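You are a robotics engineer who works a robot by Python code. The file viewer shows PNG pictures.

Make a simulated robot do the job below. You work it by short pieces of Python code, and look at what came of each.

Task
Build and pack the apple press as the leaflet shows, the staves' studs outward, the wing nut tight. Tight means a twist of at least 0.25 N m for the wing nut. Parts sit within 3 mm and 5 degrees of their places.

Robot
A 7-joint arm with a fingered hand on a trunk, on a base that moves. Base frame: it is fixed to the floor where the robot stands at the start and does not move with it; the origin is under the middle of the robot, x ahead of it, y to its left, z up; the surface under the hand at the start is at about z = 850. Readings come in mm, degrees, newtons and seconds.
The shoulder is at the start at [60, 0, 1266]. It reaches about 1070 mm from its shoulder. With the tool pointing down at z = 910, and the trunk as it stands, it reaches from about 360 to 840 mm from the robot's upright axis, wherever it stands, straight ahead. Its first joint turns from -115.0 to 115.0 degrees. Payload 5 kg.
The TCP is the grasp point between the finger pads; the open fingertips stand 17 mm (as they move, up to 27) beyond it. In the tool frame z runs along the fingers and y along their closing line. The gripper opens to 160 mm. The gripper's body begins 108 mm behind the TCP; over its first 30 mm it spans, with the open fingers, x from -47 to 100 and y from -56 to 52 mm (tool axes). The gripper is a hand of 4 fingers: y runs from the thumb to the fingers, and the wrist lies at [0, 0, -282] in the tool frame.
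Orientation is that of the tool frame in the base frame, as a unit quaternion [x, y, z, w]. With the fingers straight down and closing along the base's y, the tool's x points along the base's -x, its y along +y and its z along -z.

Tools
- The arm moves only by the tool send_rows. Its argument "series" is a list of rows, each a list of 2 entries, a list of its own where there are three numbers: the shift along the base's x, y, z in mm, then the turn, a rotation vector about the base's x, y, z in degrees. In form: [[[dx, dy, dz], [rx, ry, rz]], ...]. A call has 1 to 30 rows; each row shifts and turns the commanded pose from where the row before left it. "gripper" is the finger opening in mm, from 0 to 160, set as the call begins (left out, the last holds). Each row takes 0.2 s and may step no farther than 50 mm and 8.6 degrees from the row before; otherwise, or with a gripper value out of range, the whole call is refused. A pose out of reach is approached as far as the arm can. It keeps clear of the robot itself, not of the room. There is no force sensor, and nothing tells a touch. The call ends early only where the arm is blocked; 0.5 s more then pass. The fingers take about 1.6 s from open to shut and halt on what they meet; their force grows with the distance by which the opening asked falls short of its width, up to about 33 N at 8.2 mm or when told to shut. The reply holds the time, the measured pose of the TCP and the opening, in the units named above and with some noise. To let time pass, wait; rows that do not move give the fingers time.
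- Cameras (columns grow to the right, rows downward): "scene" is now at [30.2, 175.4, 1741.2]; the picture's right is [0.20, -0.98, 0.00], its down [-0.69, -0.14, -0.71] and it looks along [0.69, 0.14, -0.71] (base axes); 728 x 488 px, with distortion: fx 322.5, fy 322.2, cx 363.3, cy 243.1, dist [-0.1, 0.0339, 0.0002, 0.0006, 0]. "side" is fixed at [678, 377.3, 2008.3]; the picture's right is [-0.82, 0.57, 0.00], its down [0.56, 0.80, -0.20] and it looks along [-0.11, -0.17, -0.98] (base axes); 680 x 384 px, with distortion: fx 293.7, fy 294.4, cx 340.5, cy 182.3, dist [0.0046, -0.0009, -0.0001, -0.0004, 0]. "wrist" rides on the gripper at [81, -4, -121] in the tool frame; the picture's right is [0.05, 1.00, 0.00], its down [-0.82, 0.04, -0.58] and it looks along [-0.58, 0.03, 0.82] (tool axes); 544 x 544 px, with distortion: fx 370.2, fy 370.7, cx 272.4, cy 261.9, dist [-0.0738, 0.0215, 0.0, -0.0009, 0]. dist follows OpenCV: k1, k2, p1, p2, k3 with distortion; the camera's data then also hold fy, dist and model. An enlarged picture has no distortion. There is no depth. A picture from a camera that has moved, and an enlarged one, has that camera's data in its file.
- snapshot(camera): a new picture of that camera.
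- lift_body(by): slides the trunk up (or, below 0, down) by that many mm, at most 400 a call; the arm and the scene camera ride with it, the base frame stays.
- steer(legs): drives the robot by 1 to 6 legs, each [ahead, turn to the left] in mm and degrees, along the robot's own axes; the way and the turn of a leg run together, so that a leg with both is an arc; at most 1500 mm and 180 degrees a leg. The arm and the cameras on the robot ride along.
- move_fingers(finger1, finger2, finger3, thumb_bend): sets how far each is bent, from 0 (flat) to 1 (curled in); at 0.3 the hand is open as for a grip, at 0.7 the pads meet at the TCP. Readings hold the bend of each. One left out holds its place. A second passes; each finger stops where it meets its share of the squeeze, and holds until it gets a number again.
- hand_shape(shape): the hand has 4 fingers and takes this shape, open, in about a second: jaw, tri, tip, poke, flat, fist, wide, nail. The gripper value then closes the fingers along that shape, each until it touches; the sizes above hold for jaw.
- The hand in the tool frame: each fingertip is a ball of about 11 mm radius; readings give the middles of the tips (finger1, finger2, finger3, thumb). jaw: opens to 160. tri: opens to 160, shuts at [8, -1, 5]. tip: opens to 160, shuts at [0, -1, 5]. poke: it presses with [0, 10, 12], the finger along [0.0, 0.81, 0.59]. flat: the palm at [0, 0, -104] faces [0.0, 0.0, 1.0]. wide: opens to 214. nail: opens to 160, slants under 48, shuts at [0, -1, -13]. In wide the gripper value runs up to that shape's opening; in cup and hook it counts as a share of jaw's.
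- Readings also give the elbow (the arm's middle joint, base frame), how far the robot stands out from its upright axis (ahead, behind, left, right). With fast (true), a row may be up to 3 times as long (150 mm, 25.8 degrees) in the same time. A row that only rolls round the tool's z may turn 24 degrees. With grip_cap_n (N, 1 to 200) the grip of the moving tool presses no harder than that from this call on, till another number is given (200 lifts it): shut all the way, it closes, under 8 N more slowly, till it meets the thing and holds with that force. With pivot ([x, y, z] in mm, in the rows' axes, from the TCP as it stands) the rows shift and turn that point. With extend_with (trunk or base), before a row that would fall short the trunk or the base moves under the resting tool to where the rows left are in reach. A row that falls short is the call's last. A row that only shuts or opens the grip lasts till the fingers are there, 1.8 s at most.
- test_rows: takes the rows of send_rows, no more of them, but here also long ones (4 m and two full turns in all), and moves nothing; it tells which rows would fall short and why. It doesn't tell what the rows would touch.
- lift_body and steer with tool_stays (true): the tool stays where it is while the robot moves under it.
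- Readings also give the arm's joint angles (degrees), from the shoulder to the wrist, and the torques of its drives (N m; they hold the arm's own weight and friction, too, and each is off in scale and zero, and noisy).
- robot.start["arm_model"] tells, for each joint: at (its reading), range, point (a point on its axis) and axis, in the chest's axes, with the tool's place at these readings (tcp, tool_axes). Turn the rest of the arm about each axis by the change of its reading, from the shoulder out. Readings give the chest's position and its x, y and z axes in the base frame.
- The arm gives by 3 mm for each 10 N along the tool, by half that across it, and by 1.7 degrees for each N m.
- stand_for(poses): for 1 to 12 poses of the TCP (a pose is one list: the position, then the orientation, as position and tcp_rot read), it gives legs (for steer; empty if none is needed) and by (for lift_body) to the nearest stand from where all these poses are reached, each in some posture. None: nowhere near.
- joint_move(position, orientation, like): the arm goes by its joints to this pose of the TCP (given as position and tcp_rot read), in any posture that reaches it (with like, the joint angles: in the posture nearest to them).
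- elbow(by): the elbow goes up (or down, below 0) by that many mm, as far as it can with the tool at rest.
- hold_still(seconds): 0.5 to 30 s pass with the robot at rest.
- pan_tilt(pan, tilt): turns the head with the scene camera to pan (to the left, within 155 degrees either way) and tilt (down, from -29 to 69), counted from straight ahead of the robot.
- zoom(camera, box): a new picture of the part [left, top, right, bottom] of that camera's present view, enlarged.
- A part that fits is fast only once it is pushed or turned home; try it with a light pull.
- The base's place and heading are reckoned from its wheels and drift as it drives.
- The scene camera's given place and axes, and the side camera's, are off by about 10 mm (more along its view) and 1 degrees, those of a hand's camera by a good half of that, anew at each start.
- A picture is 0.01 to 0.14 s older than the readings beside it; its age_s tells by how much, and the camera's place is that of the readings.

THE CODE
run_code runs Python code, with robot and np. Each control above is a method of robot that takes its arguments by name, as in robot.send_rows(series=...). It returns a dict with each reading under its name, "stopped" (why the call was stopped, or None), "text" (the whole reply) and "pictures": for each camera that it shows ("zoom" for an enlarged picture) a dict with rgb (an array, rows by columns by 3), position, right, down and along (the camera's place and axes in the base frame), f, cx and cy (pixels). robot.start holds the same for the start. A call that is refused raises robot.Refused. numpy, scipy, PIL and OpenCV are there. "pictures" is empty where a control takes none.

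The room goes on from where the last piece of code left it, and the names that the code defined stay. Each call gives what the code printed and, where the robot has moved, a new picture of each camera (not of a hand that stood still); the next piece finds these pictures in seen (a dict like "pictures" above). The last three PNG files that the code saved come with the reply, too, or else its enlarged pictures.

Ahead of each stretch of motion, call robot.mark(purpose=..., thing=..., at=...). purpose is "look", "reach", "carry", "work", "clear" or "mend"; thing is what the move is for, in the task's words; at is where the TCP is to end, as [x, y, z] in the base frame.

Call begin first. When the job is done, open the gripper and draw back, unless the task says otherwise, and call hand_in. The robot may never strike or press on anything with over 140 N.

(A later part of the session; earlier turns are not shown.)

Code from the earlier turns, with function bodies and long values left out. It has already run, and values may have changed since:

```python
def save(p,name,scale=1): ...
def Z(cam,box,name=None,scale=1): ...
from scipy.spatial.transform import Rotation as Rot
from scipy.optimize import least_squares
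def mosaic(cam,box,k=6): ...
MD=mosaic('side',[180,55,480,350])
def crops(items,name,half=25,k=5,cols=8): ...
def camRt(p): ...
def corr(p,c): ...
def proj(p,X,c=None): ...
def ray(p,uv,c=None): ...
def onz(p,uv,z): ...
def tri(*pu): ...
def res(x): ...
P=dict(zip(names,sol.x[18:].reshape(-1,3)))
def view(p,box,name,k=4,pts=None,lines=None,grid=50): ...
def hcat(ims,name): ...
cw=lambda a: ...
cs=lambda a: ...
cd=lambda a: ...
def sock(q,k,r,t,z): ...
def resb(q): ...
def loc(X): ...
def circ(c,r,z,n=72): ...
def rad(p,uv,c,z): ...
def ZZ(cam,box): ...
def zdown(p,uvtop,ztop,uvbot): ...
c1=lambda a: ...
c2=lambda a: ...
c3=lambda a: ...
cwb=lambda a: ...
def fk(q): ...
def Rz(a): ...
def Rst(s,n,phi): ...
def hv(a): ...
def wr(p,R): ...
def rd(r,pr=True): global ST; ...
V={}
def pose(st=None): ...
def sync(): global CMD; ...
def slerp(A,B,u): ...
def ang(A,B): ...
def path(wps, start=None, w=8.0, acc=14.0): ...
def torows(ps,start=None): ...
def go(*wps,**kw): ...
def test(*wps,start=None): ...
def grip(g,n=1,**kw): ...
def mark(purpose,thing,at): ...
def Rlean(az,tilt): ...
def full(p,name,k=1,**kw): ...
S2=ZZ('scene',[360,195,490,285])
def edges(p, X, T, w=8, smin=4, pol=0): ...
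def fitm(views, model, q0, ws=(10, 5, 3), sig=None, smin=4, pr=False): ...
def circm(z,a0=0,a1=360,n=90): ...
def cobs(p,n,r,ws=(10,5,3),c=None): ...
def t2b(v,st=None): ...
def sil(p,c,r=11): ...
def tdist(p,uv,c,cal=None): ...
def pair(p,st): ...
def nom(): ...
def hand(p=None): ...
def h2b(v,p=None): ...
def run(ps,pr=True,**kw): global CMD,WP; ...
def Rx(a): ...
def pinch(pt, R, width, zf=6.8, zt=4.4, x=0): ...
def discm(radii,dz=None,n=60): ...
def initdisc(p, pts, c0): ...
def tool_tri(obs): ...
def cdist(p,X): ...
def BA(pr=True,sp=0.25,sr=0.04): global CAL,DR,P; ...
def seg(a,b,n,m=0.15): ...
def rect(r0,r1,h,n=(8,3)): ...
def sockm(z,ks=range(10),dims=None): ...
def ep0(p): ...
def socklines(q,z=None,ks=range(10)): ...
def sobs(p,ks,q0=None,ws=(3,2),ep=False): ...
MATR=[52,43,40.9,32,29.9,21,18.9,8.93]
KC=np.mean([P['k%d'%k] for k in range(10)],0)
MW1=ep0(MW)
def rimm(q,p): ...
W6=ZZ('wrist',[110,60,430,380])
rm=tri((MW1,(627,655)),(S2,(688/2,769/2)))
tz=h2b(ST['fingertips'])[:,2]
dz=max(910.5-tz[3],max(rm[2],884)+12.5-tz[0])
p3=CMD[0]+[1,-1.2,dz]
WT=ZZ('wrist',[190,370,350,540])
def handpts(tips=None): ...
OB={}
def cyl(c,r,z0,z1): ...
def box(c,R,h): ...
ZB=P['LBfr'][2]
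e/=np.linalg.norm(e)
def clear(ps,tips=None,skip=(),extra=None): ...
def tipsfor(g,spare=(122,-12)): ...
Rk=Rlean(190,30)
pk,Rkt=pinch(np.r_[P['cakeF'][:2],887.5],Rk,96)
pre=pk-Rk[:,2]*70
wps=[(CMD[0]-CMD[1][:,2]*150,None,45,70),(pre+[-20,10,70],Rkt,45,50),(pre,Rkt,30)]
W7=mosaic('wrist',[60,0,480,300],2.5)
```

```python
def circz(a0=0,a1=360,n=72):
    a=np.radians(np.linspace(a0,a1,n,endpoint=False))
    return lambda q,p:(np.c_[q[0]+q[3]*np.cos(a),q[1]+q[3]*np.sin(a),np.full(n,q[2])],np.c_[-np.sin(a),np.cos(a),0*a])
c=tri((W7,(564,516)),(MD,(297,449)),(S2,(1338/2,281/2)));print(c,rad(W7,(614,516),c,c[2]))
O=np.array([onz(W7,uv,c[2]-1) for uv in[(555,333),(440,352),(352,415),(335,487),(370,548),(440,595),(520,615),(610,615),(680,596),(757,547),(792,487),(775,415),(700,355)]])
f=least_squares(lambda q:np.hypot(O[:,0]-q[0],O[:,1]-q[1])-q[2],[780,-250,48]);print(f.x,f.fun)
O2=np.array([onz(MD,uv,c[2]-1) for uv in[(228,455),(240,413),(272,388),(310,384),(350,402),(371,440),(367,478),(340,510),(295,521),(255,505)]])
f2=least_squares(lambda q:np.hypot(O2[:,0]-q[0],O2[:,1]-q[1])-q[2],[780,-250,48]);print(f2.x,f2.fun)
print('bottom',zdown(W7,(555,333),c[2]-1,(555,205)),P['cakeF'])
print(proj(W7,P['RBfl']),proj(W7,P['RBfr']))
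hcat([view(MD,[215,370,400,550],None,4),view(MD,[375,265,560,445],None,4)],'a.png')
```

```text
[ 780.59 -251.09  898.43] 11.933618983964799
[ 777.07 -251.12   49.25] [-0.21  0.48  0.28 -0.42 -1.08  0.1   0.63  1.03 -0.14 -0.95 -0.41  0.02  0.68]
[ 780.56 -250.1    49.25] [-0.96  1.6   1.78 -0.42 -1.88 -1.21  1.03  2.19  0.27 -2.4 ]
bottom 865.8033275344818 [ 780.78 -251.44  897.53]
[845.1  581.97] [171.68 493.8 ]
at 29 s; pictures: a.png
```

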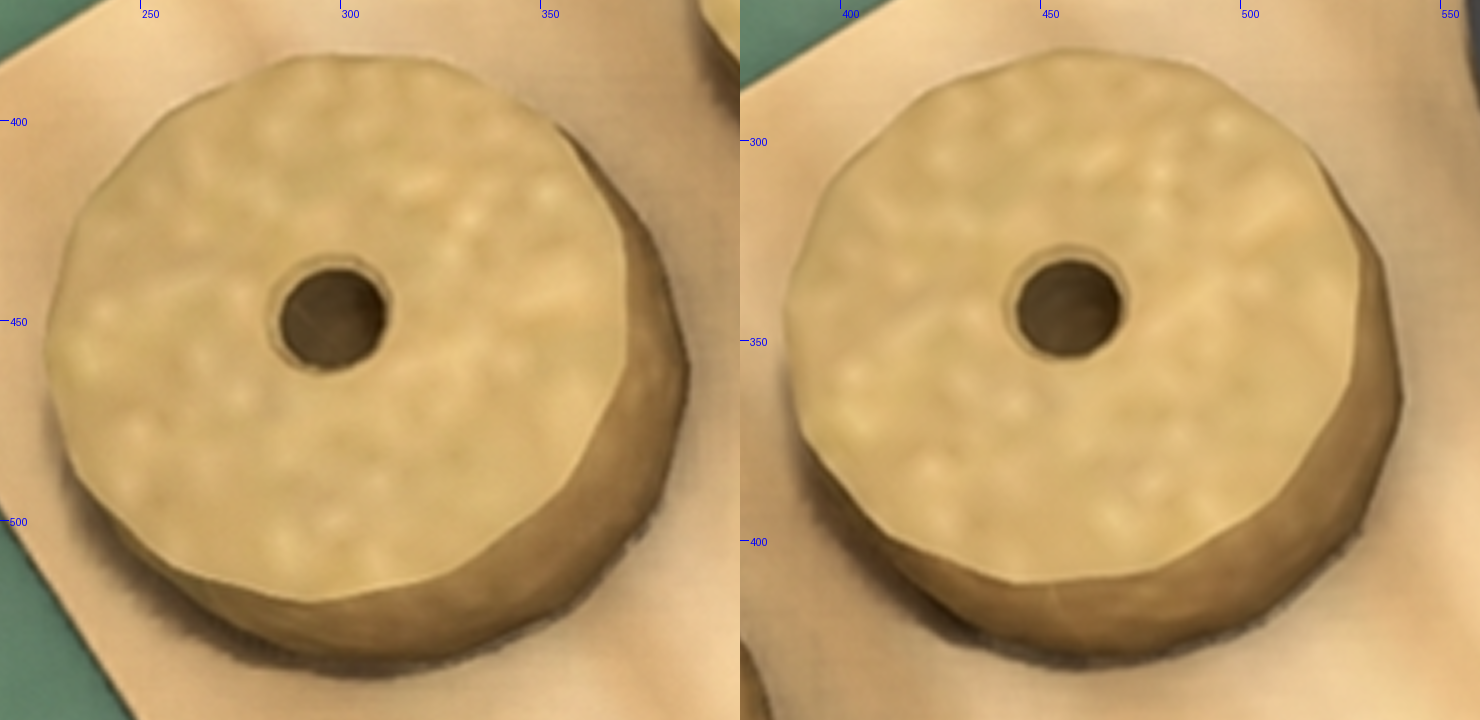

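```python
V['W7']=dict(p=W7,ep=1,s=1.,obs=dict(RBfl=(848,580),RBfr=(172.5,492)))
ERR=hand()[0]-CMD[0]
pk,Rkt=pinch([780.5,-251,886.8],Rk,100)
mark('reach','first pomace cake',pk)
go((pk-ERR*[1,1,.5],Rkt,22))
grip(85,grip_cap_n=20)
mark('carry','first pomace cake',[697,-5,1090])
go((CMD[0]+[0,0,14],None,12),(CMD[0]+[0,0,45],None,25))
W8=mosaic('wrist',[70,90,480,330],3);full(W8,'a.png')
D8=ZZ('side',[185,95,300,160]);save(D8,'b.png',2)
```

```text
t 30.4 stop None pos [778.1, -250.7, 890.2] rot [-0.09, 0.962, 0.034, 0.256] gap 121.5 tip 
 tips [[30.6, 124.7, -14.1], [0.7, 70.6, 6.4], [-29.7, 124.7, -14.9], [-0.1, -73.2, 4.0]] bend [0.02, 0.4, 0.01, 0.4] 
 q [77.7, 76.8, 40.4, 61.1, -33.7, 37.8, -142.1] tau [-0.36, -34.11, 8.05, -8.87, 0.7, -0.55, 0.16] trunk [23.9, 113.7, 1266.3]
 rows 5 hand [ 779.97 -250.22  890.  ] err [ 3.09  0.39 -1.  ] [0.05 0.1  0.26]
t 31.5 stop None pos [778.3, -250.9, 890.3] rot [-0.085, 0.962, 0.032, 0.256] gap 94.2 tip 
 tips [[30.6, 120.0, -11.2], [-0.4, 53.7, 6.4], [-29.9, 120.6, -11.4], [0.0, -63.5, 4.6]] bend [0.06, 0.48, 0.06, 0.46] 
 q [77.6, 76.7, 40.1, 61.3, -33.6, 37.4, -141.4] tau [-0.02, -34.22, 7.6, -9.42, 0.41, -0.66, 0.14] trunk [23.8, 113.9, 1266.3]
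 rows 1 hand [ 778.97 -250.61  890.32] err [ 2.09 -0.01 -0.68] [ 0.03  0.16 -0.17]
t 33.4 stop None pos [778.7, -250.2, 935.5] rot [-0.085, 0.963, 0.032, 0.255] gap 103.3 tip 
 tips [[29.8, 94.0, 4.5], [-0.4, 53.7, 6.4], [-30.1, 96.6, 3.7], [0.7, -63.1, 4.6]] bend [0.27, 0.48, 0.25, 0.41] 
 q [78.5, 71.7, 40.7, 64.3, -33.2, 39.6, -140.6] tau [-0.3, -35.8, 9.54, -10.32, 0.82, -0.74, 0.08] trunk [24.1, 113.6, 1266.3]
 rows 4 hand [ 778.02 -249.74  936.7 ] err [1.14 0.86 0.7 ] [ 0.05  0.09 -0.26]
at 33 s; pictures: scene, wrist, side, a.png, b.png
```

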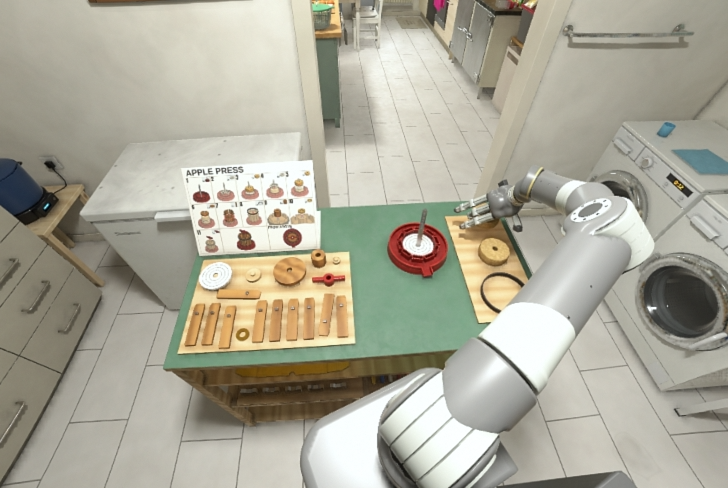

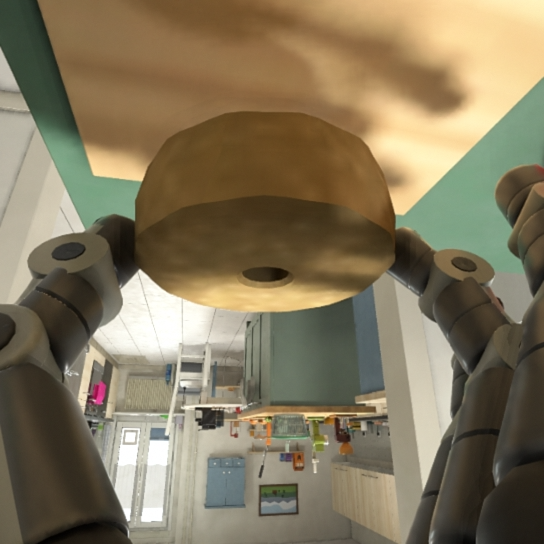

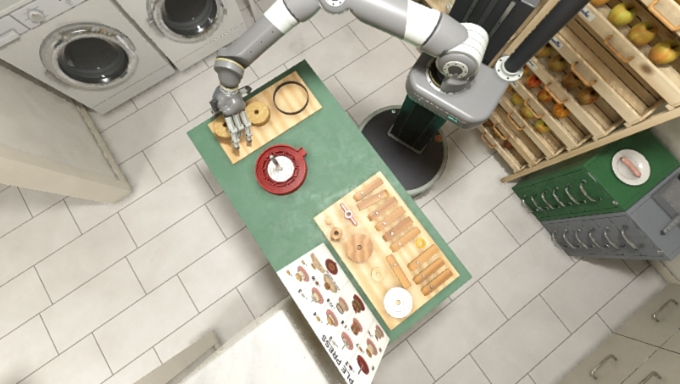

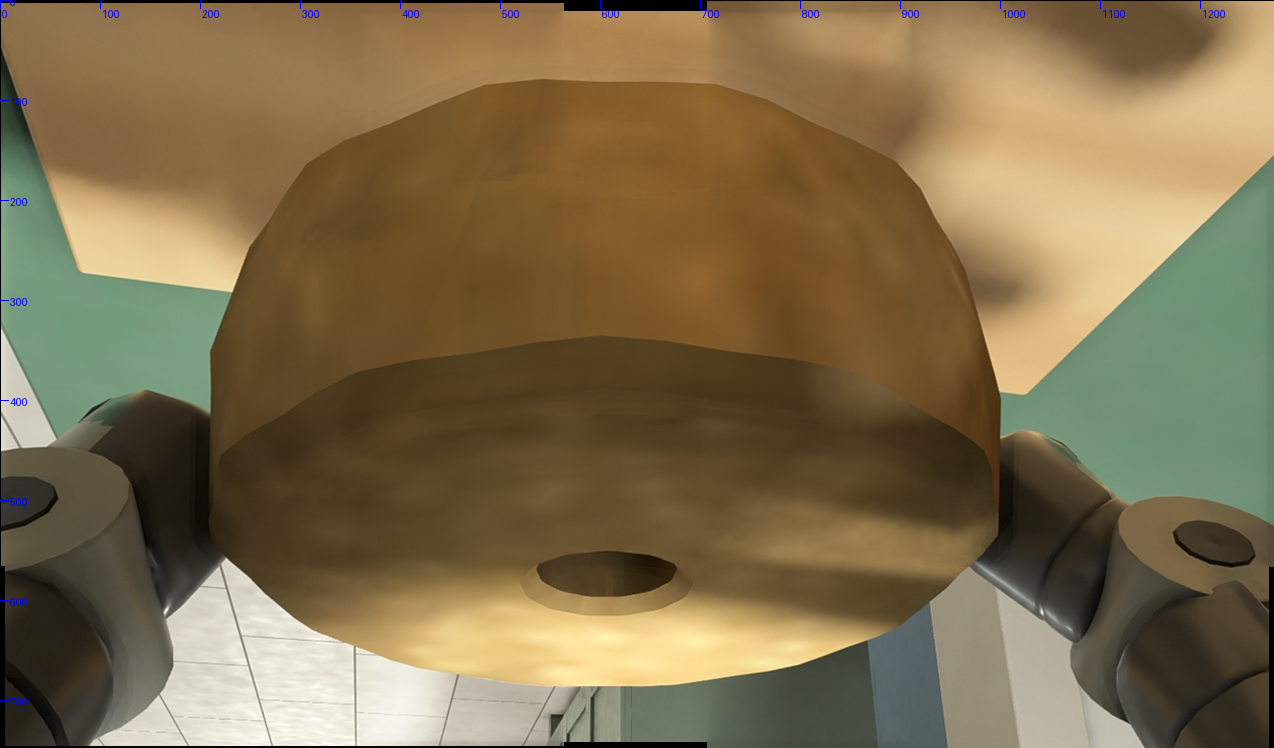

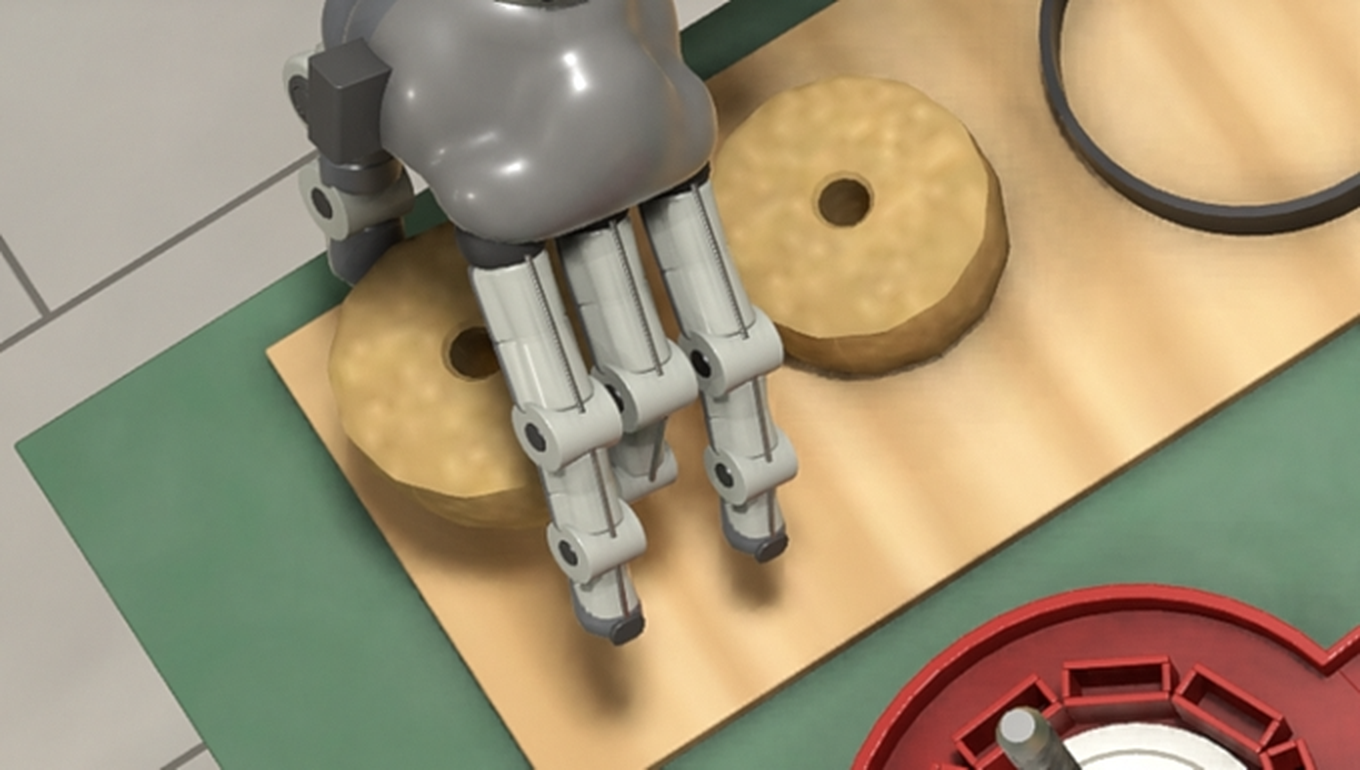

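```python
c=tri((W8,(607,583)),(D8,(474/2,353/2)));hp,hR=hand();inh=(c-hp)@hR;print(c,inh,rad(W8,(693,583),c,c[2]))
O=[(600,336),(358,372),(220,455),(210,525),(310,628),(420,668),(540,686),(670,686),(800,664),(900,627),(998,532),(985,450),(850,369)]
def rimfit(p,O,c,R0=50,dz=-3.1):
    def res(q):
        R=Rot.from_rotvec(np.radians([q[0],q[1],0])).as_matrix();cc=c+R@[0,0,dz];out=[]
        for uv in O:
            t,d=ray(p,uv);s=((cc-t)@R[:,2])/(d@R[:,2]);out.append(np.linalg.norm(t+s*d-cc)-q[2])
        return np.array(out)
    s=least_squares(res,[0,0,R0]);print('tilt,r',s.x,s.fun);return s.x
rimfit(W8,O,c)
Rc=Rz(20)@CMD[1]
tgt=np.r_[KC[:2],1045.5+40+10]-Rc@inh-[1,-.5,1]
wps=[(CMD[0]+[-15,25,140],slerp(CMD[1],Rc,.4),45,70),(tgt+[5,-30,18],Rc,45,25),(tgt,Rc,20)]
cakepts=np.array([np.r_[inh+hR.T@(30*hv(a)+[0,0,-20]),22] for a in range(0,360,30)])
clear(path(wps),skip=['cakeF'],extra=cakepts);test(*wps)
```

```text
[ 780.21 -253.01  945.81] [-5.93 -3.44 -7.17] 11.621083625541283
tilt,r [ 0.12 -2.12 49.78] [-0.79 -0.57  0.24 -0.43 -0.48  0.13  0.2   0.32 -0.13 -0.12  0.41  0.96  0.26]
clear 11 {'spindle': (13.8, 10, [-5.0, -32.0, 15.0])}
every row is in reach
fingertips at the last pose, as now bent (base frame): [[629.0, 67.0, 1070.0], [673.0, 47.0, 1082.0], [672.0, 96.0, 1100.0], [731.0, -55.0, 1081.0]]
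at 33 s; pictures: scene, wrist, side
```

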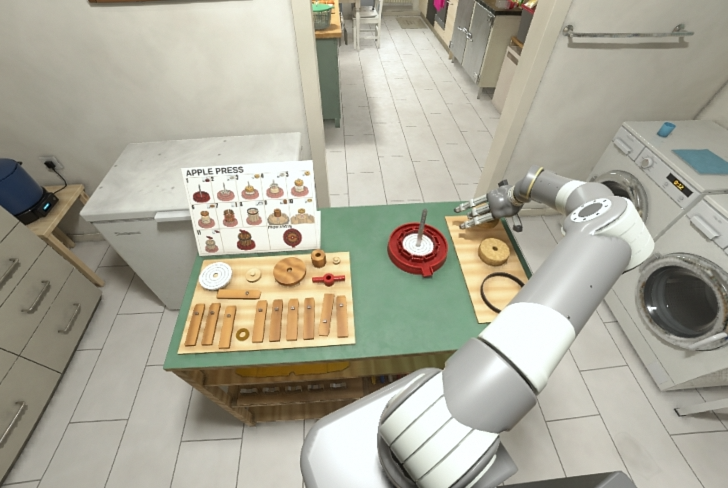

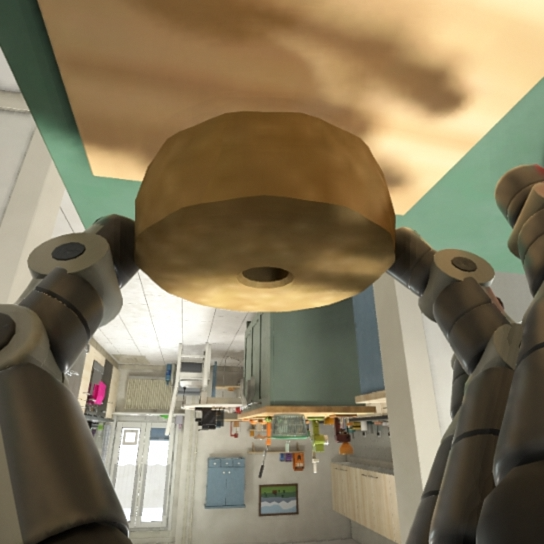

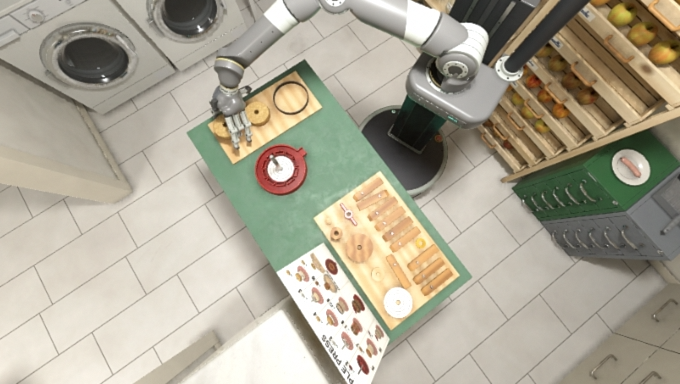

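```python
Rc=Rz(20)@Rot.from_euler('y',1,degrees=True).as_matrix()@CMD[1]
tgt=np.r_[KC[:2],1045.5+40+10]-Rc@inh-[1,-.5,1]
wps=[(CMD[0]+[-15,25,140],slerp(CMD[1],Rc,.4),45,70),(tgt+[5,-30,18],Rc,45,25),(tgt,Rc,20)]
mark('carry','first pomace cake',tgt)
go(*wps)
W9=mosaic('wrist',[70,90,480,330],3)
D9=ZZ('side',[225,120,340,185])
pr=h2b(inh);print('pred',pr,proj(W9,pr),proj(D9,pr))
hcat([view(W9,[180,60,1030,720],None,1,pts=[pr]),view(D9,[150,60,370,260],None,3,pts=[pr],grid=20)],'a.png')
```

```text
t 36.0 stop None pos [695.2, -0.7, 1086.9] rot [-0.253, 0.935, 0.077, 0.236] gap 103.2 tip 
 tips [[29.8, 94.0, 4.5], [-0.4, 53.7, 6.4], [-30.1, 96.6, 3.7], [0.7, -63.1, 4.6]] bend [0.27, 0.48, 0.25, 0.41] 
 q [83.8, 43.3, 53.4, 102.9, -28.3, 36.2, -138.0] tau [0.19, -22.8, 9.1, -11.09, 0.69, -0.69, 0.01] trunk [24.1, 114.1, 1266.3]
 rows 11 hand [ 695.08   -0.59 1087.13] err [-1.73  0.98  1.71] [0.05 0.31 0.16]
pred [ 698.45   -2.84 1096.19] [603.77 584.9 ] [256.83 187.81]
at 36 s; pictures: scene, wrist, side, a.png
```

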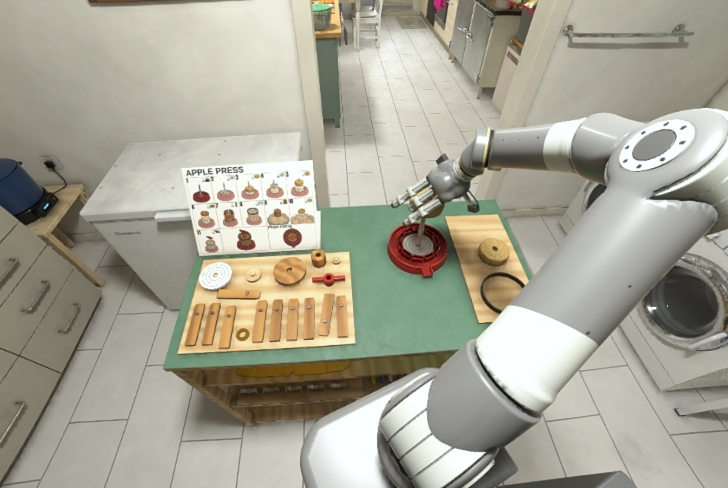

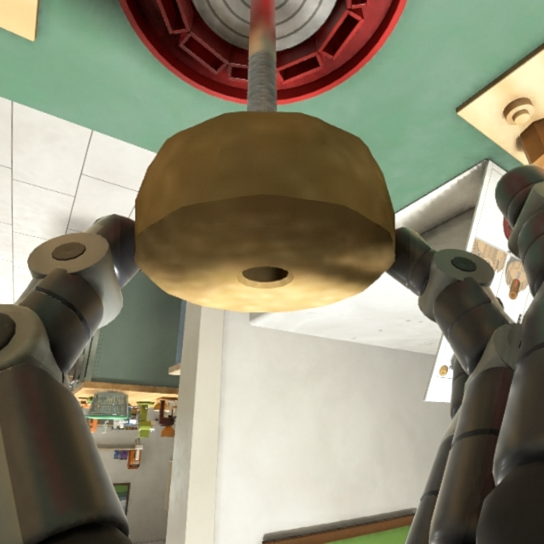

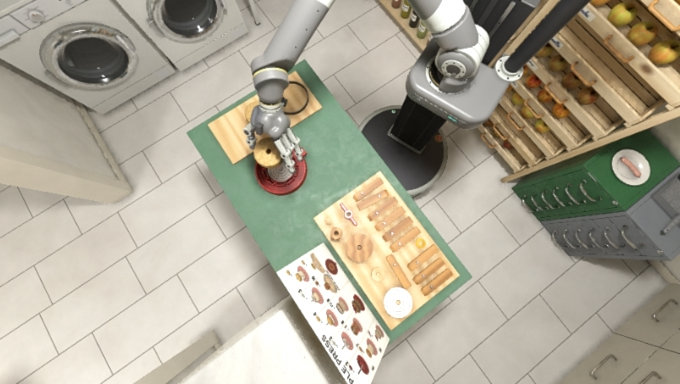

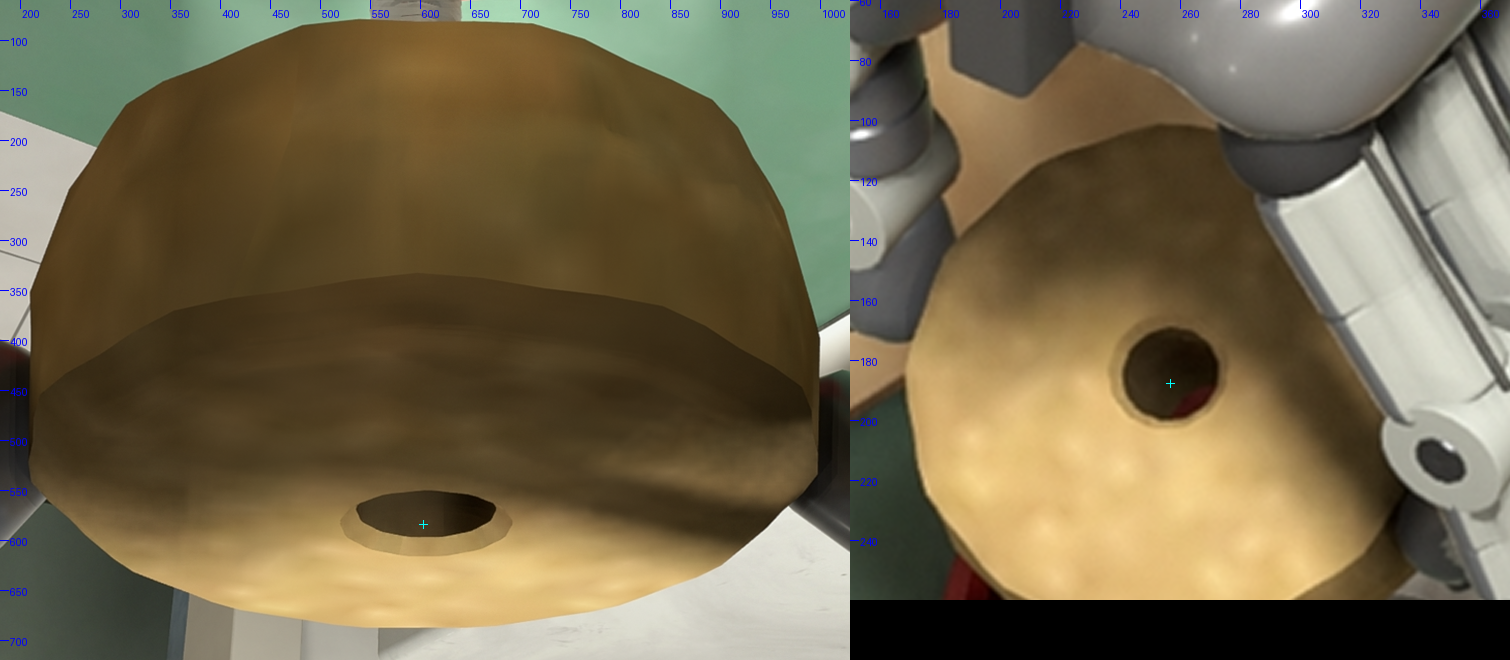

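```python
Wn=ZZ('wrist',[130,0,400,320]);Dn=ZZ('side',[225,120,340,185])
print(hand(Wn)[0],hand()[0],Wn['age_s'],Dn['age_s'],D9['age_s'],np.abs(Dn['rgb'].astype(float)-D9['rgb']).mean())
pr=h2b(inh,Wn)
qd=fitm([Dn],circm(pr[2]),[pr[0],pr[1]-2,11.6],(3,2),pr=True)
c2=tri((W9,(606.5,583)),(Dn,proj(Dn,np.r_[qd[:2],pr[2]])));print(c2,(c2-hand()[0])@hand()[1],proj(W9,c2))
full(Wn,'a.png',1.5,lines=[[KC*[1,1,0]+[0,0,880],KC*[1,1,0]+[0,0,1096]]]+socklines(np.r_[KC[:2],22.9]),pts=[pr])
```

```text
[ 695.08   -0.59 1087.13] [ 695.08   -0.59 1087.13] 0.109 0.095 0.095 0.8216284695696461
  fit [697.42  -5.21  11.07] n 50 med 0.1 inl 1.0
[ 696.94   -4.2  1097.07] [-4.61 -3.82 -8.91] [600.97 584.99]
at 36 s; pictures: a.png
```

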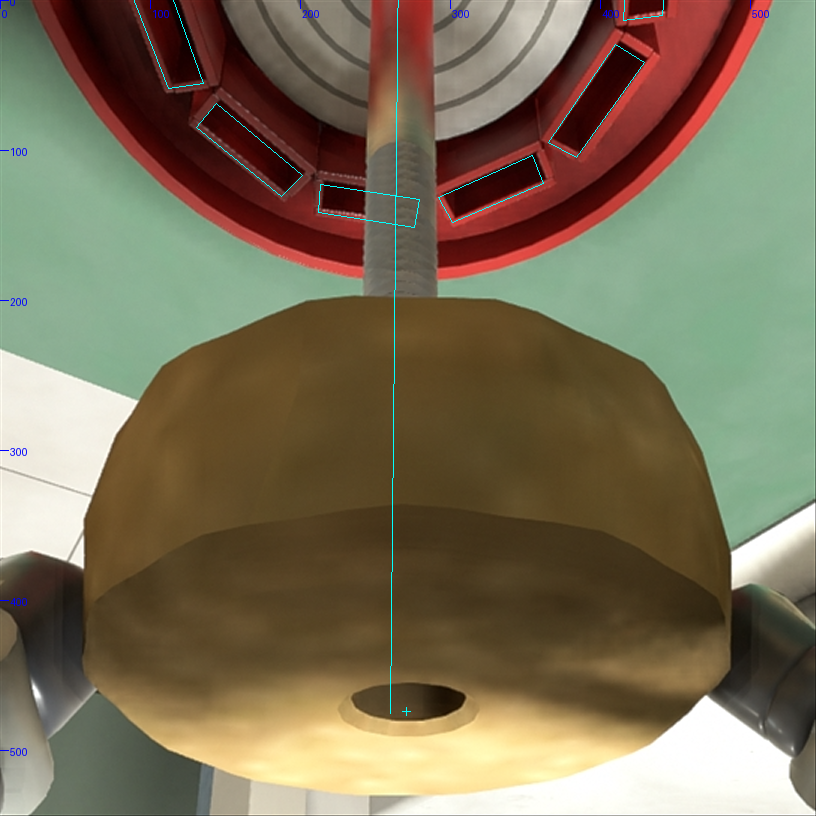

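```python
def go(*wps,hold=1,**kw):
    ps=path(wps);return run(ps+[ps[-1]]*hold,**kw)
p1=CMD[0]+[0.6,0.2,-8]
tz=h2b(ST['fingertips'])[:,2];dz=max(910.5-tz[3],885.8+12.5-tz[0])+1;print(dz,'cake top at the end',1096.5+dz)
p3=np.r_[p1[:2],CMD[0][2]+dz]
mark('carry','first pomace cake',p3)
go((p1,None,10),(p1+[0,0,-25],None,10),(p3,None,25))
print(h2b(ST['fingertips']),h2b(inh))
```

```text
-169.7667033131072 cake top at the end 926.7332966868928
t 38.5 stop None pos [696.1, -0.9, 918.7] rot [-0.253, 0.935, 0.077, 0.238] gap 103.3 tip 
 tips [[29.8, 94.0, 4.5], [-0.4, 53.7, 6.4], [-30.1, 96.6, 3.7], [0.7, -63.1, 4.6]] bend [0.27, 0.48, 0.25, 0.41] 
 q [75.3, 58.9, 40.8, 101.4, -32.9, 18.9, -132.5] tau [-1.26, -28.11, 8.92, -8.16, 0.49, -0.76, 0.14] trunk [24.0, 113.7, 1266.3]
 rows 11 hand [697.6   -0.18 918.23] err [0.19 1.19 2.58] [0.14 0.29 0.17]
[[628.8   68.78 902.26]
 [673.07  47.85 914.16]
 [672.63  96.98 931.91]
 [731.15 -53.5  912.3 ]] [700.97  -2.44 927.29]
at 39 s; pictures: scene, wrist, side
```

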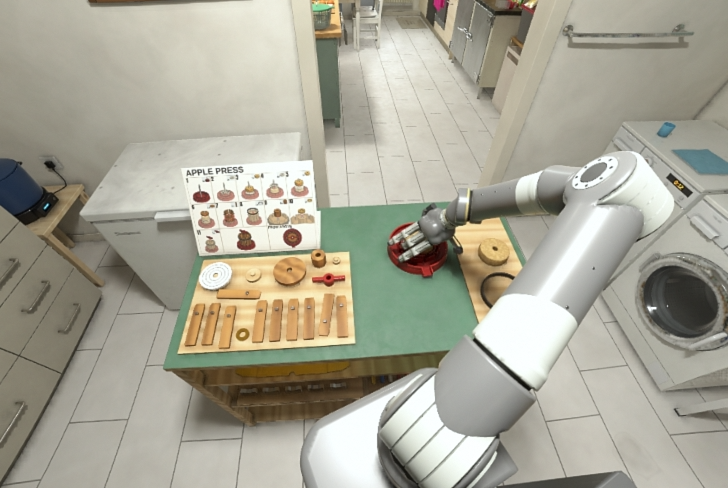

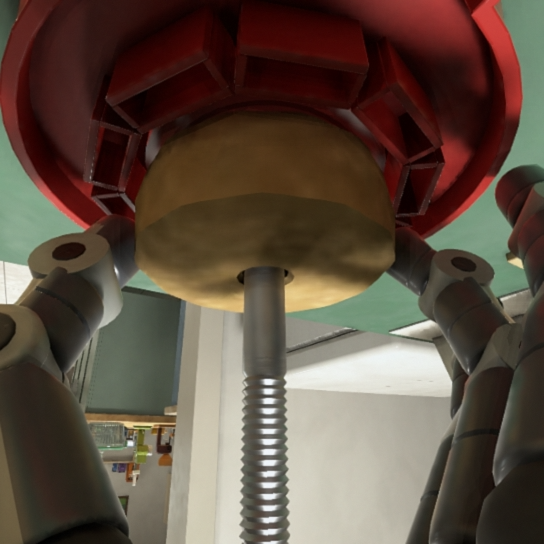

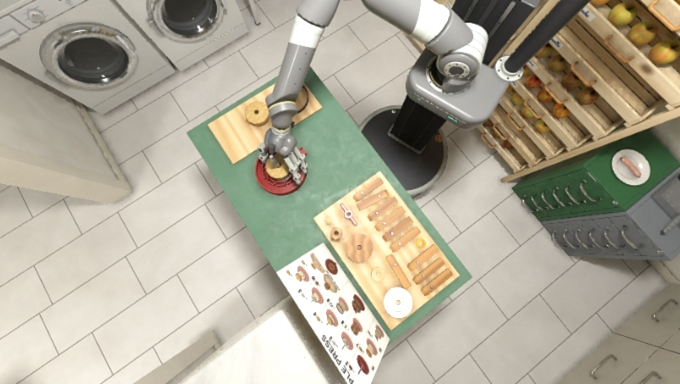

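```python
del OB['cakeF']
OB['stack']=cyl(KC,52,850,920)
OB['stands']=cyl(P['matR'],27,850,875)
for i,h in enumerate([1,173,1,1,1,1,-1,1,1,-89]):
    OB['st%d'%i]=box(np.r_[P['s%d'%i][:2],ZB+4.5]-29*hv(h),Rz(h),np.array([67.5,15,4.5]));OB['sd%d'%i]=box(P['s%d'%i]-[0,0,4],Rz(h),np.array([4,5,4]))
Rm=Rlean(215,30);pg,Rg=pinch(P['matL']-[0,0,4],Rm,104)
pre=pg+[-12,-8,45]
wps=[(CMD[0]-CMD[1][:,2]*160,None,45,70),(pre+[-40,-120,110],Rg,45,90),(pre,Rg,35)]
clear(path(wps+[(pg,Rg)]),tipsfor(124));test(*wps,(pg,Rg))
mark('clear','first pomace cake',wps[0][0])
grip(124,1,pr=False)
Wc=ZZ('wrist',[80,20,460,400])
mark('reach','second mat',pg)
go(*wps)
Wm=ZZ('wrist',[110,40,430,360]);q=fitm([Wm],discm(MATR),np.r_[P['matL'],0,0],(4,2),pr=True);print(P['matL'])
save(Wc,'a.png')
```

```text
clear 24 {'table': (2.2, 23, [0.0, -74.0, 4.0]), 'stack': (5.7, 0, [0.0, -74.0, 4.0]), 'matL': (9.5, 23, [0.0, 72.0, 6.0]), 'sockets': (16.7, 0, [0.0, -74.0, 4.0]), 'spindle': (18.9, 0, [-22.0, 0.0, -130.0]), 'st8': (21.1, 23, [30.0, 118.0, -27.0]), 'stands': (21.9, 23, [0.0, -85.0, -16.0]), 'tray': (24.2, 0, [0.0, -74.0, 4.0])}
every row is in reach
fingertips at the last pose, as now bent (base frame): [[546.0, 726.0, 863.0], [592.0, 709.0, 875.0], [587.0, 758.0, 893.0], [659.0, 614.0, 874.0]]
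t 45.4 stop None pos [607.2, 655.2, 923.7] rot [-0.291, 0.922, 0.086, 0.24] gap 124.9 tip 
 tips [[29.6, 123.7, -15.7], [0.4, 72.8, 6.1], [-29.6, 124.5, -15.2], [-0.7, -75.1, 3.9]] bend [0.02, 0.39, 0.02, 0.39] 
 q [-24.4, 54.0, 0.5, 89.7, -36.8, 9.7, -48.7] tau [-1.14, -31.43, -0.12, -10.16, 0.22, -0.81, 0.11] trunk [24.1, 114.5, 1266.0]
 rows 24 hand [606.39 653.23 923.13] err [-1.32 -2.56 -0.14] [-0.15  0.41 -0.15]
  fit [619.81 663.94 879.19  -0.85   1.95] n 250 med 0.49 inl 0.8
[621.94 665.48 877.43]
at 45 s; pictures: scene, wrist, side, a.png
```

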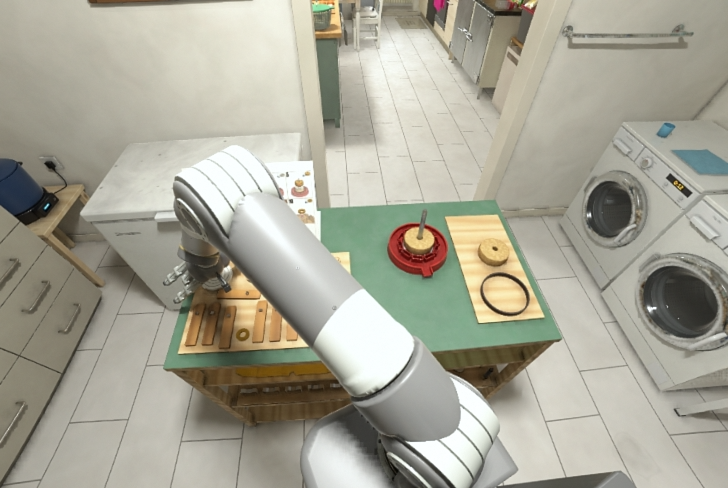

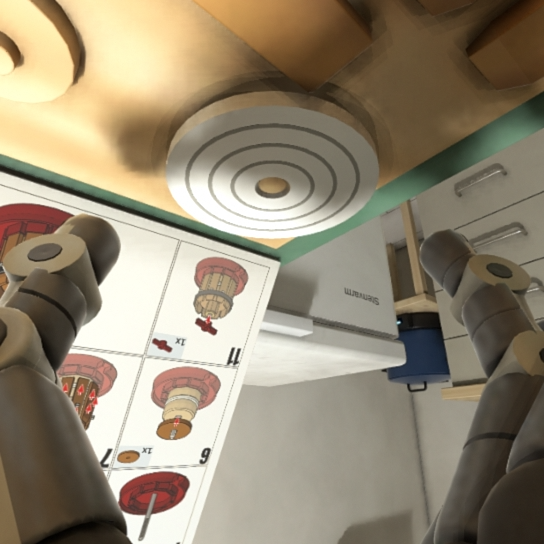

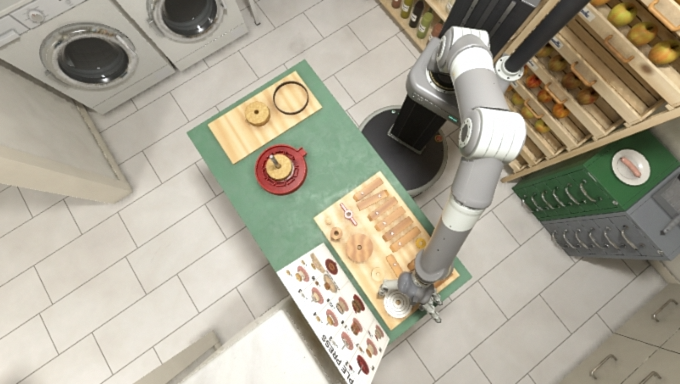

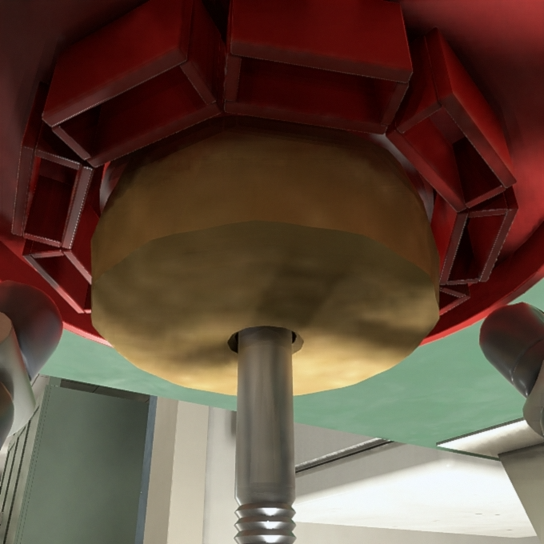

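```python
Wm=mosaic('wrist',[160,85,385,245],2.4)
q=fitm([Wm],circm(P['matL'][2]),[*P['matL'][:2],8.9],(6,3),pr=True)
q=fitm([Wm],discm(MATR),np.r_[q[:2],P['matL'][2],0,0],(3,2),pr=True)
if np.linalg.norm(q[:3]-P['matL'])<2.5:
    pg,Rg=pinch((q[:3]+P['matL'])/2-[0,0,3.7],Rm,104)
    go((pg-[-.7,-1.5,-.6],Rg,20),hold=0);print('want',pg)
    grip(92,grip_cap_n=15)
    mark('carry','second mat',[697,-5,1065])
    go((CMD[0]+[0,0,14],None,12),(CMD[0]+[0,0,40],None,25))
    W10=mosaic('wrist',[120,140,410,310],2.4)
    q=fitm([W10],circm(h2b([-4,-3,3.5])[2]),[*h2b([-4,-3,3.5])[:2],8.9],(10,5,3),pr=True)
    qm=fitm([W10],discm(MATR),np.r_[q[:2],h2b([-4,-3,3.5])[2],0,0],(4,3,2),pr=True)
    inh=(qm[:3]-hand()[0])@hand()[1];print(inh)
    X=discm(MATR)(qm,0)[0];full(W10,'a.png',pts=X[::3])
```

```text
fit [620.77 663.59   8.85] n 90 med 0.04 inl 1.0
  fit [621.86 664.44 876.48  -0.12  -0.03] n 480 med 0.21 inl 1.0
t 47.2 stop None pos [618.0, 664.9, 881.1] rot [-0.292, 0.922, 0.086, 0.24] gap 124.9 tip 
 tips [[29.6, 123.7, -15.7], [0.4, 72.8, 6.1], [-29.6, 124.5, -15.2], [-0.7, -75.1, 3.9]] bend [0.02, 0.39, 0.02, 0.39] 
 q [-24.8, 60.4, -0.2, 84.0, -36.7, 8.7, -47.9] tau [-0.57, -31.96, -0.38, -10.57, 0.17, -0.77, 0.04] trunk [24.1, 114.6, 1266.0]
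 rows 4 hand [618.79 665.8  880.39] err [-1.57  1.04  1.69] [-0.09  0.46 -0.29]
want [619.67 663.27 878.1 ]
t 48.7 stop None pos [618.8, 665.2, 882.5] rot [-0.292, 0.921, 0.086, 0.241] gap 93.9 tip 
 tips [[29.5, 109.0, -4.2], [-0.3, 55.7, 6.5], [-30.7, 111.0, -4.6], [0.2, -63.9, 3.5]] bend [0.14, 0.47, 0.13, 0.45] 
 q [-24.8, 60.4, -0.1, 84.0, -36.7, 8.7, -48.0] tau [1.07, -31.88, -2.01, -9.89, 0.14, -0.6, 0.09] trunk [23.6, 114.5, 1266.0]
 rows 1 hand [618.72 665.97 881.02] err [-1.64  1.21  2.32] [-0.13  0.4  -0.25]
t 50.0 stop None pos [622.1, 663.8, 918.8] rot [-0.292, 0.922, 0.086, 0.24] gap 106.7 tip 
 tips [[30.8, 95.4, 3.9], [-0.3, 55.7, 6.5], [-30.1, 95.5, 4.9], [-0.1, -64.2, 4.1]] bend [0.27, 0.47, 0.27, 0.41] 
 q [-22.6, 56.3, 2.7, 85.4, -37.6, 12.3, -50.8] tau [-0.53, -32.58, 0.63, -11.11, 0.1, -0.79, -0.03] trunk [24.1, 114.7, 1265.9]
 rows 5 hand [620.84 665.31 919.69] err [0.48 0.55 0.99] [-0.17  0.42 -0.16]
  fit [628.83 666.3    9.48] n 55 med 0.4 inl 0.78
  fit [628.61 666.41 918.31   0.31   0.08] n 115 med 0.56 inl 0.67
[-5.41 -3.63  4.58]
at 50 s; pictures: scene, wrist, side, a.png
```

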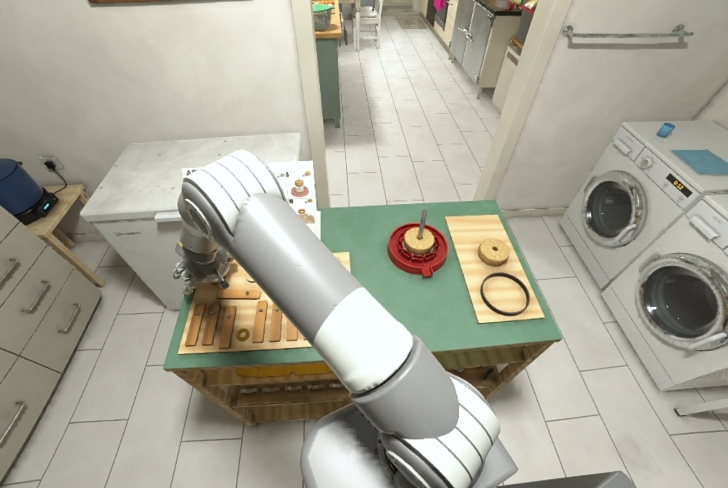

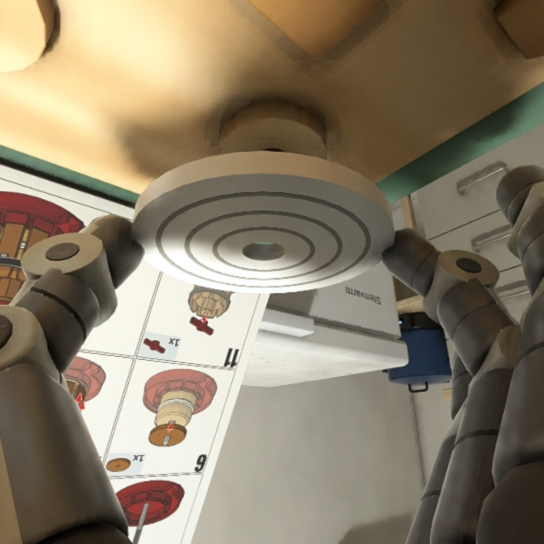

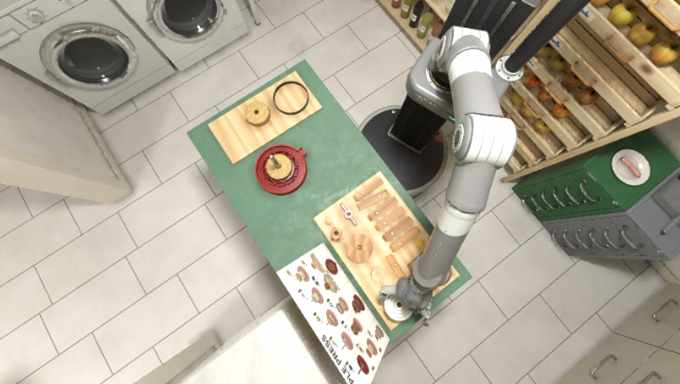

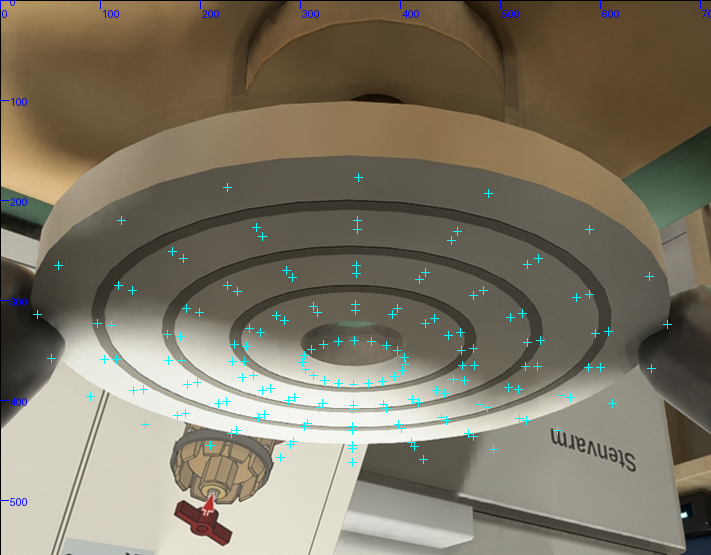

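```python
q0=initdisc(W10,[((350,156),52),((31,300),52),((671,305),52),((355,444),52),((302,343),8.9),((404,345),8.9),((353,366),8.9),((353,321),8.9),((92,315),43),((611,320),43),((350,200),43)],h2b([-3,-3,6]))
qm=fitm([W10],discm(MATR),q0,(3,2),pr=True)
inh=(qm[:3]-hand()[0])@hand()[1];print(inh)
inhR=hand()[1].T@Rot.from_rotvec(np.radians([qm[3],qm[4],0])).as_matrix()
del OB['matL'];OB['stands2']=cyl(P['matL'],27,850,875)
Rc=CMD[1]
tgt=np.r_[KC[:2],1045.5+8+10]-Rc@inh-[1,-.3,2]
wps=[(CMD[0]+[-10,-70,150],Rc,45,90),(tgt+[0,40,25],Rc,45,35),(tgt,Rc,25)]
mark('carry','second mat',tgt)
go(*wps)
def matpose(w=(4,3,2)):
    p=mosaic('wrist',[120,140,410,310],2.4);R=hand(p)[1]@inhR;n=R[:,2]
    q=fitm([p],discm(MATR),np.r_[h2b(inh,p),-np.degrees(n[1]),np.degrees(n[0])],w,pr=True);return q,p
qm,p=matpose();print('offset',qm[:2]-KC[:2]);full(p,'a.png',pts=discm(MATR)(qm,0)[0][::5])
```

```text
fit [626.21 664.28 916.23  -0.96   0.91] n 474 med 0.28 inl 0.99
[-1.61 -4.01  4.82]
t 54.5 stop None pos [695.9, -4.3, 1064.9] rot [-0.292, 0.921, 0.088, 0.243] gap 106.3 tip 
 tips [[29.6, 92.8, 4.4], [-0.3, 55.7, 6.5], [-29.6, 94.0, 3.9], [-0.1, -64.2, 4.1]] bend [0.27, 0.47, 0.27, 0.41] 
 q [87.0, 50.5, 57.7, 101.8, -36.9, 37.5, -139.3] tau [-0.79, -23.62, 9.62, -8.63, 0.57, -0.67, 0.1] trunk [24.0, 114.4, 1266.0]
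 rows 21 hand [ 695.7    -4.49 1064.89] err [ 0.97 -1.49 -0.04] [ 0.1   0.18 -0.  ]
  fit [ 701.47   -5.35 1061.18   -0.78    0.79] n 474 med 0.26 inl 1.0
offset [ 0.34 -1.03]
at 55 s; pictures: scene, wrist, side, a.png
```

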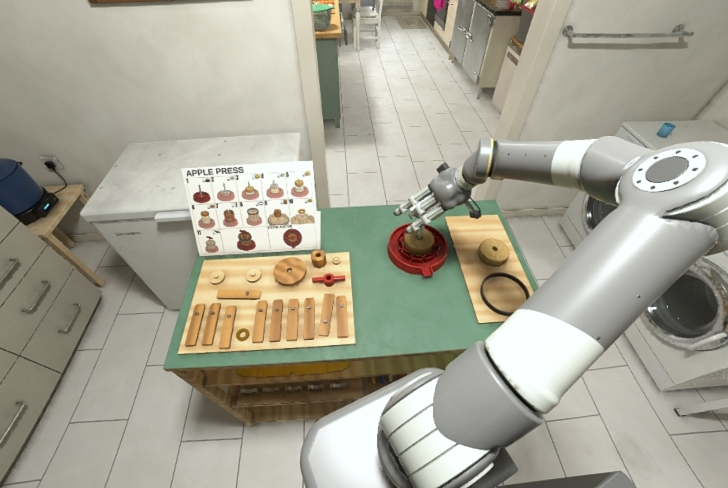

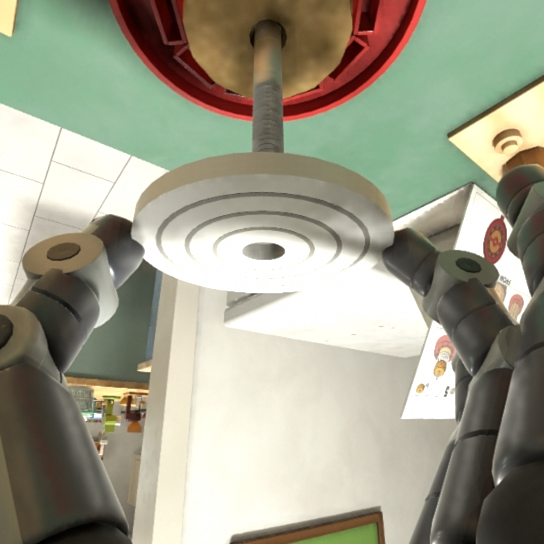

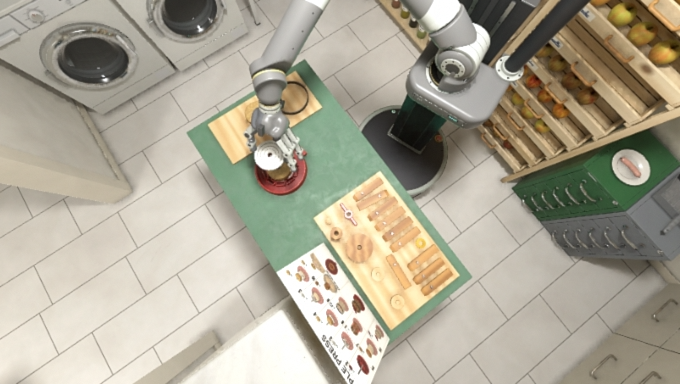

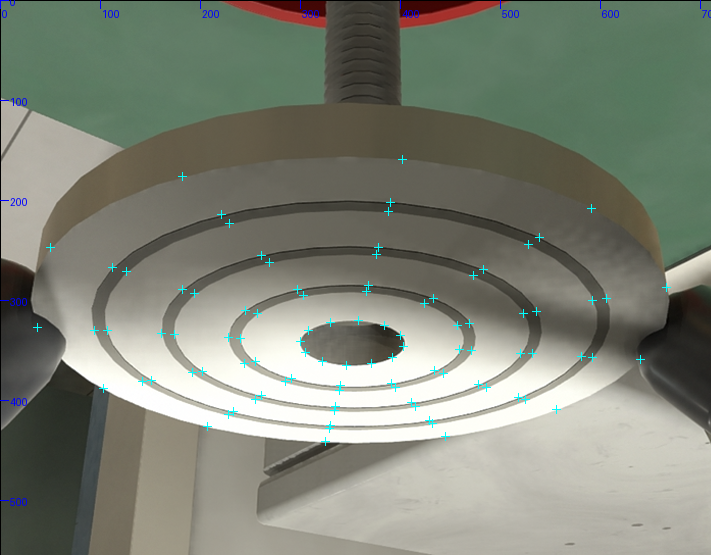

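```python
def onaxis(p,uv):
    t,d=ray(p,uv);s=((KC-t)[:2]@d[:2])/(d[:2]@d[:2]);return t+s*d
zc=onaxis(Wc,(265,342))[2];print('cake top',zc)
zc=float(np.clip(zc,914,922))
p1=CMD[0]+[-.2,.3,-4];p3=np.r_[p1[:2],CMD[0][2]+(zc+8+0.5-qm[2])-0.8]
mark('carry','second mat',p3)
go((p1,None,10),(p1+[0,0,-20],None,10),(p3+[0,0,10],None,28),(p3,None,10),hold=0)
print('mat top',h2b(inh))
Rk=Rlean(200,30);pk,Rkt=pinch(np.r_[P['cakeN'][:2],886.8],Rk,100)
pre=pk-Rk[:,2]*55
OB['stack']=cyl(KC,52,850,zc+8)
wps=[(CMD[0]-CMD[1][:,2]*150,None,45,70),(pre+[-20,10,70],Rkt,45,50),(pre,Rkt,30)]
clear(path(wps+[(pk,Rkt)]),tipsfor(122))
Wb=ZZ('wrist',[80,20,460,400])
mark('clear','second mat',wps[0][0])
grip(122,1,pr=False)
Wc=ZZ('wrist',[80,20,460,400])
hcat([full(Wb,None),full(Wc,None)],'a.png')
```

```text
cake top 919.1549729882993
t 56.6 stop None pos [695.6, -1.5, 932.9] rot [-0.292, 0.921, 0.088, 0.243] gap 106.1 tip 
 tips [[29.6, 92.8, 4.4], [-0.3, 55.7, 6.5], [-29.6, 94.0, 3.9], [-0.2, -64.2, 3.5]] bend [0.27, 0.47, 0.27, 0.41] 
 q [80.6, 61.5, 47.3, 100.7, -40.7, 24.4, -135.2] tau [-0.83, -26.52, 9.46, -6.62, 0.5, -0.76, 0.15] trunk [23.9, 114.2, 1266.0]
 rows 8 hand [694.71  -3.51 931.98] err [ 0.18 -0.8   1.38] [ 0.03  0.21 -0.08]
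mat top [700.1   -4.52 928.54]
clear 14 {'stack': (7.0, 0, [0.0, -73.0, 4.0]), 'cakeN': (10.5, 13, [0.0, 71.0, 6.0]), 'table': (15.5, 13, [0.0, -73.0, 4.0])}
at 58 s; pictures: scene, wrist, side, a.png
```

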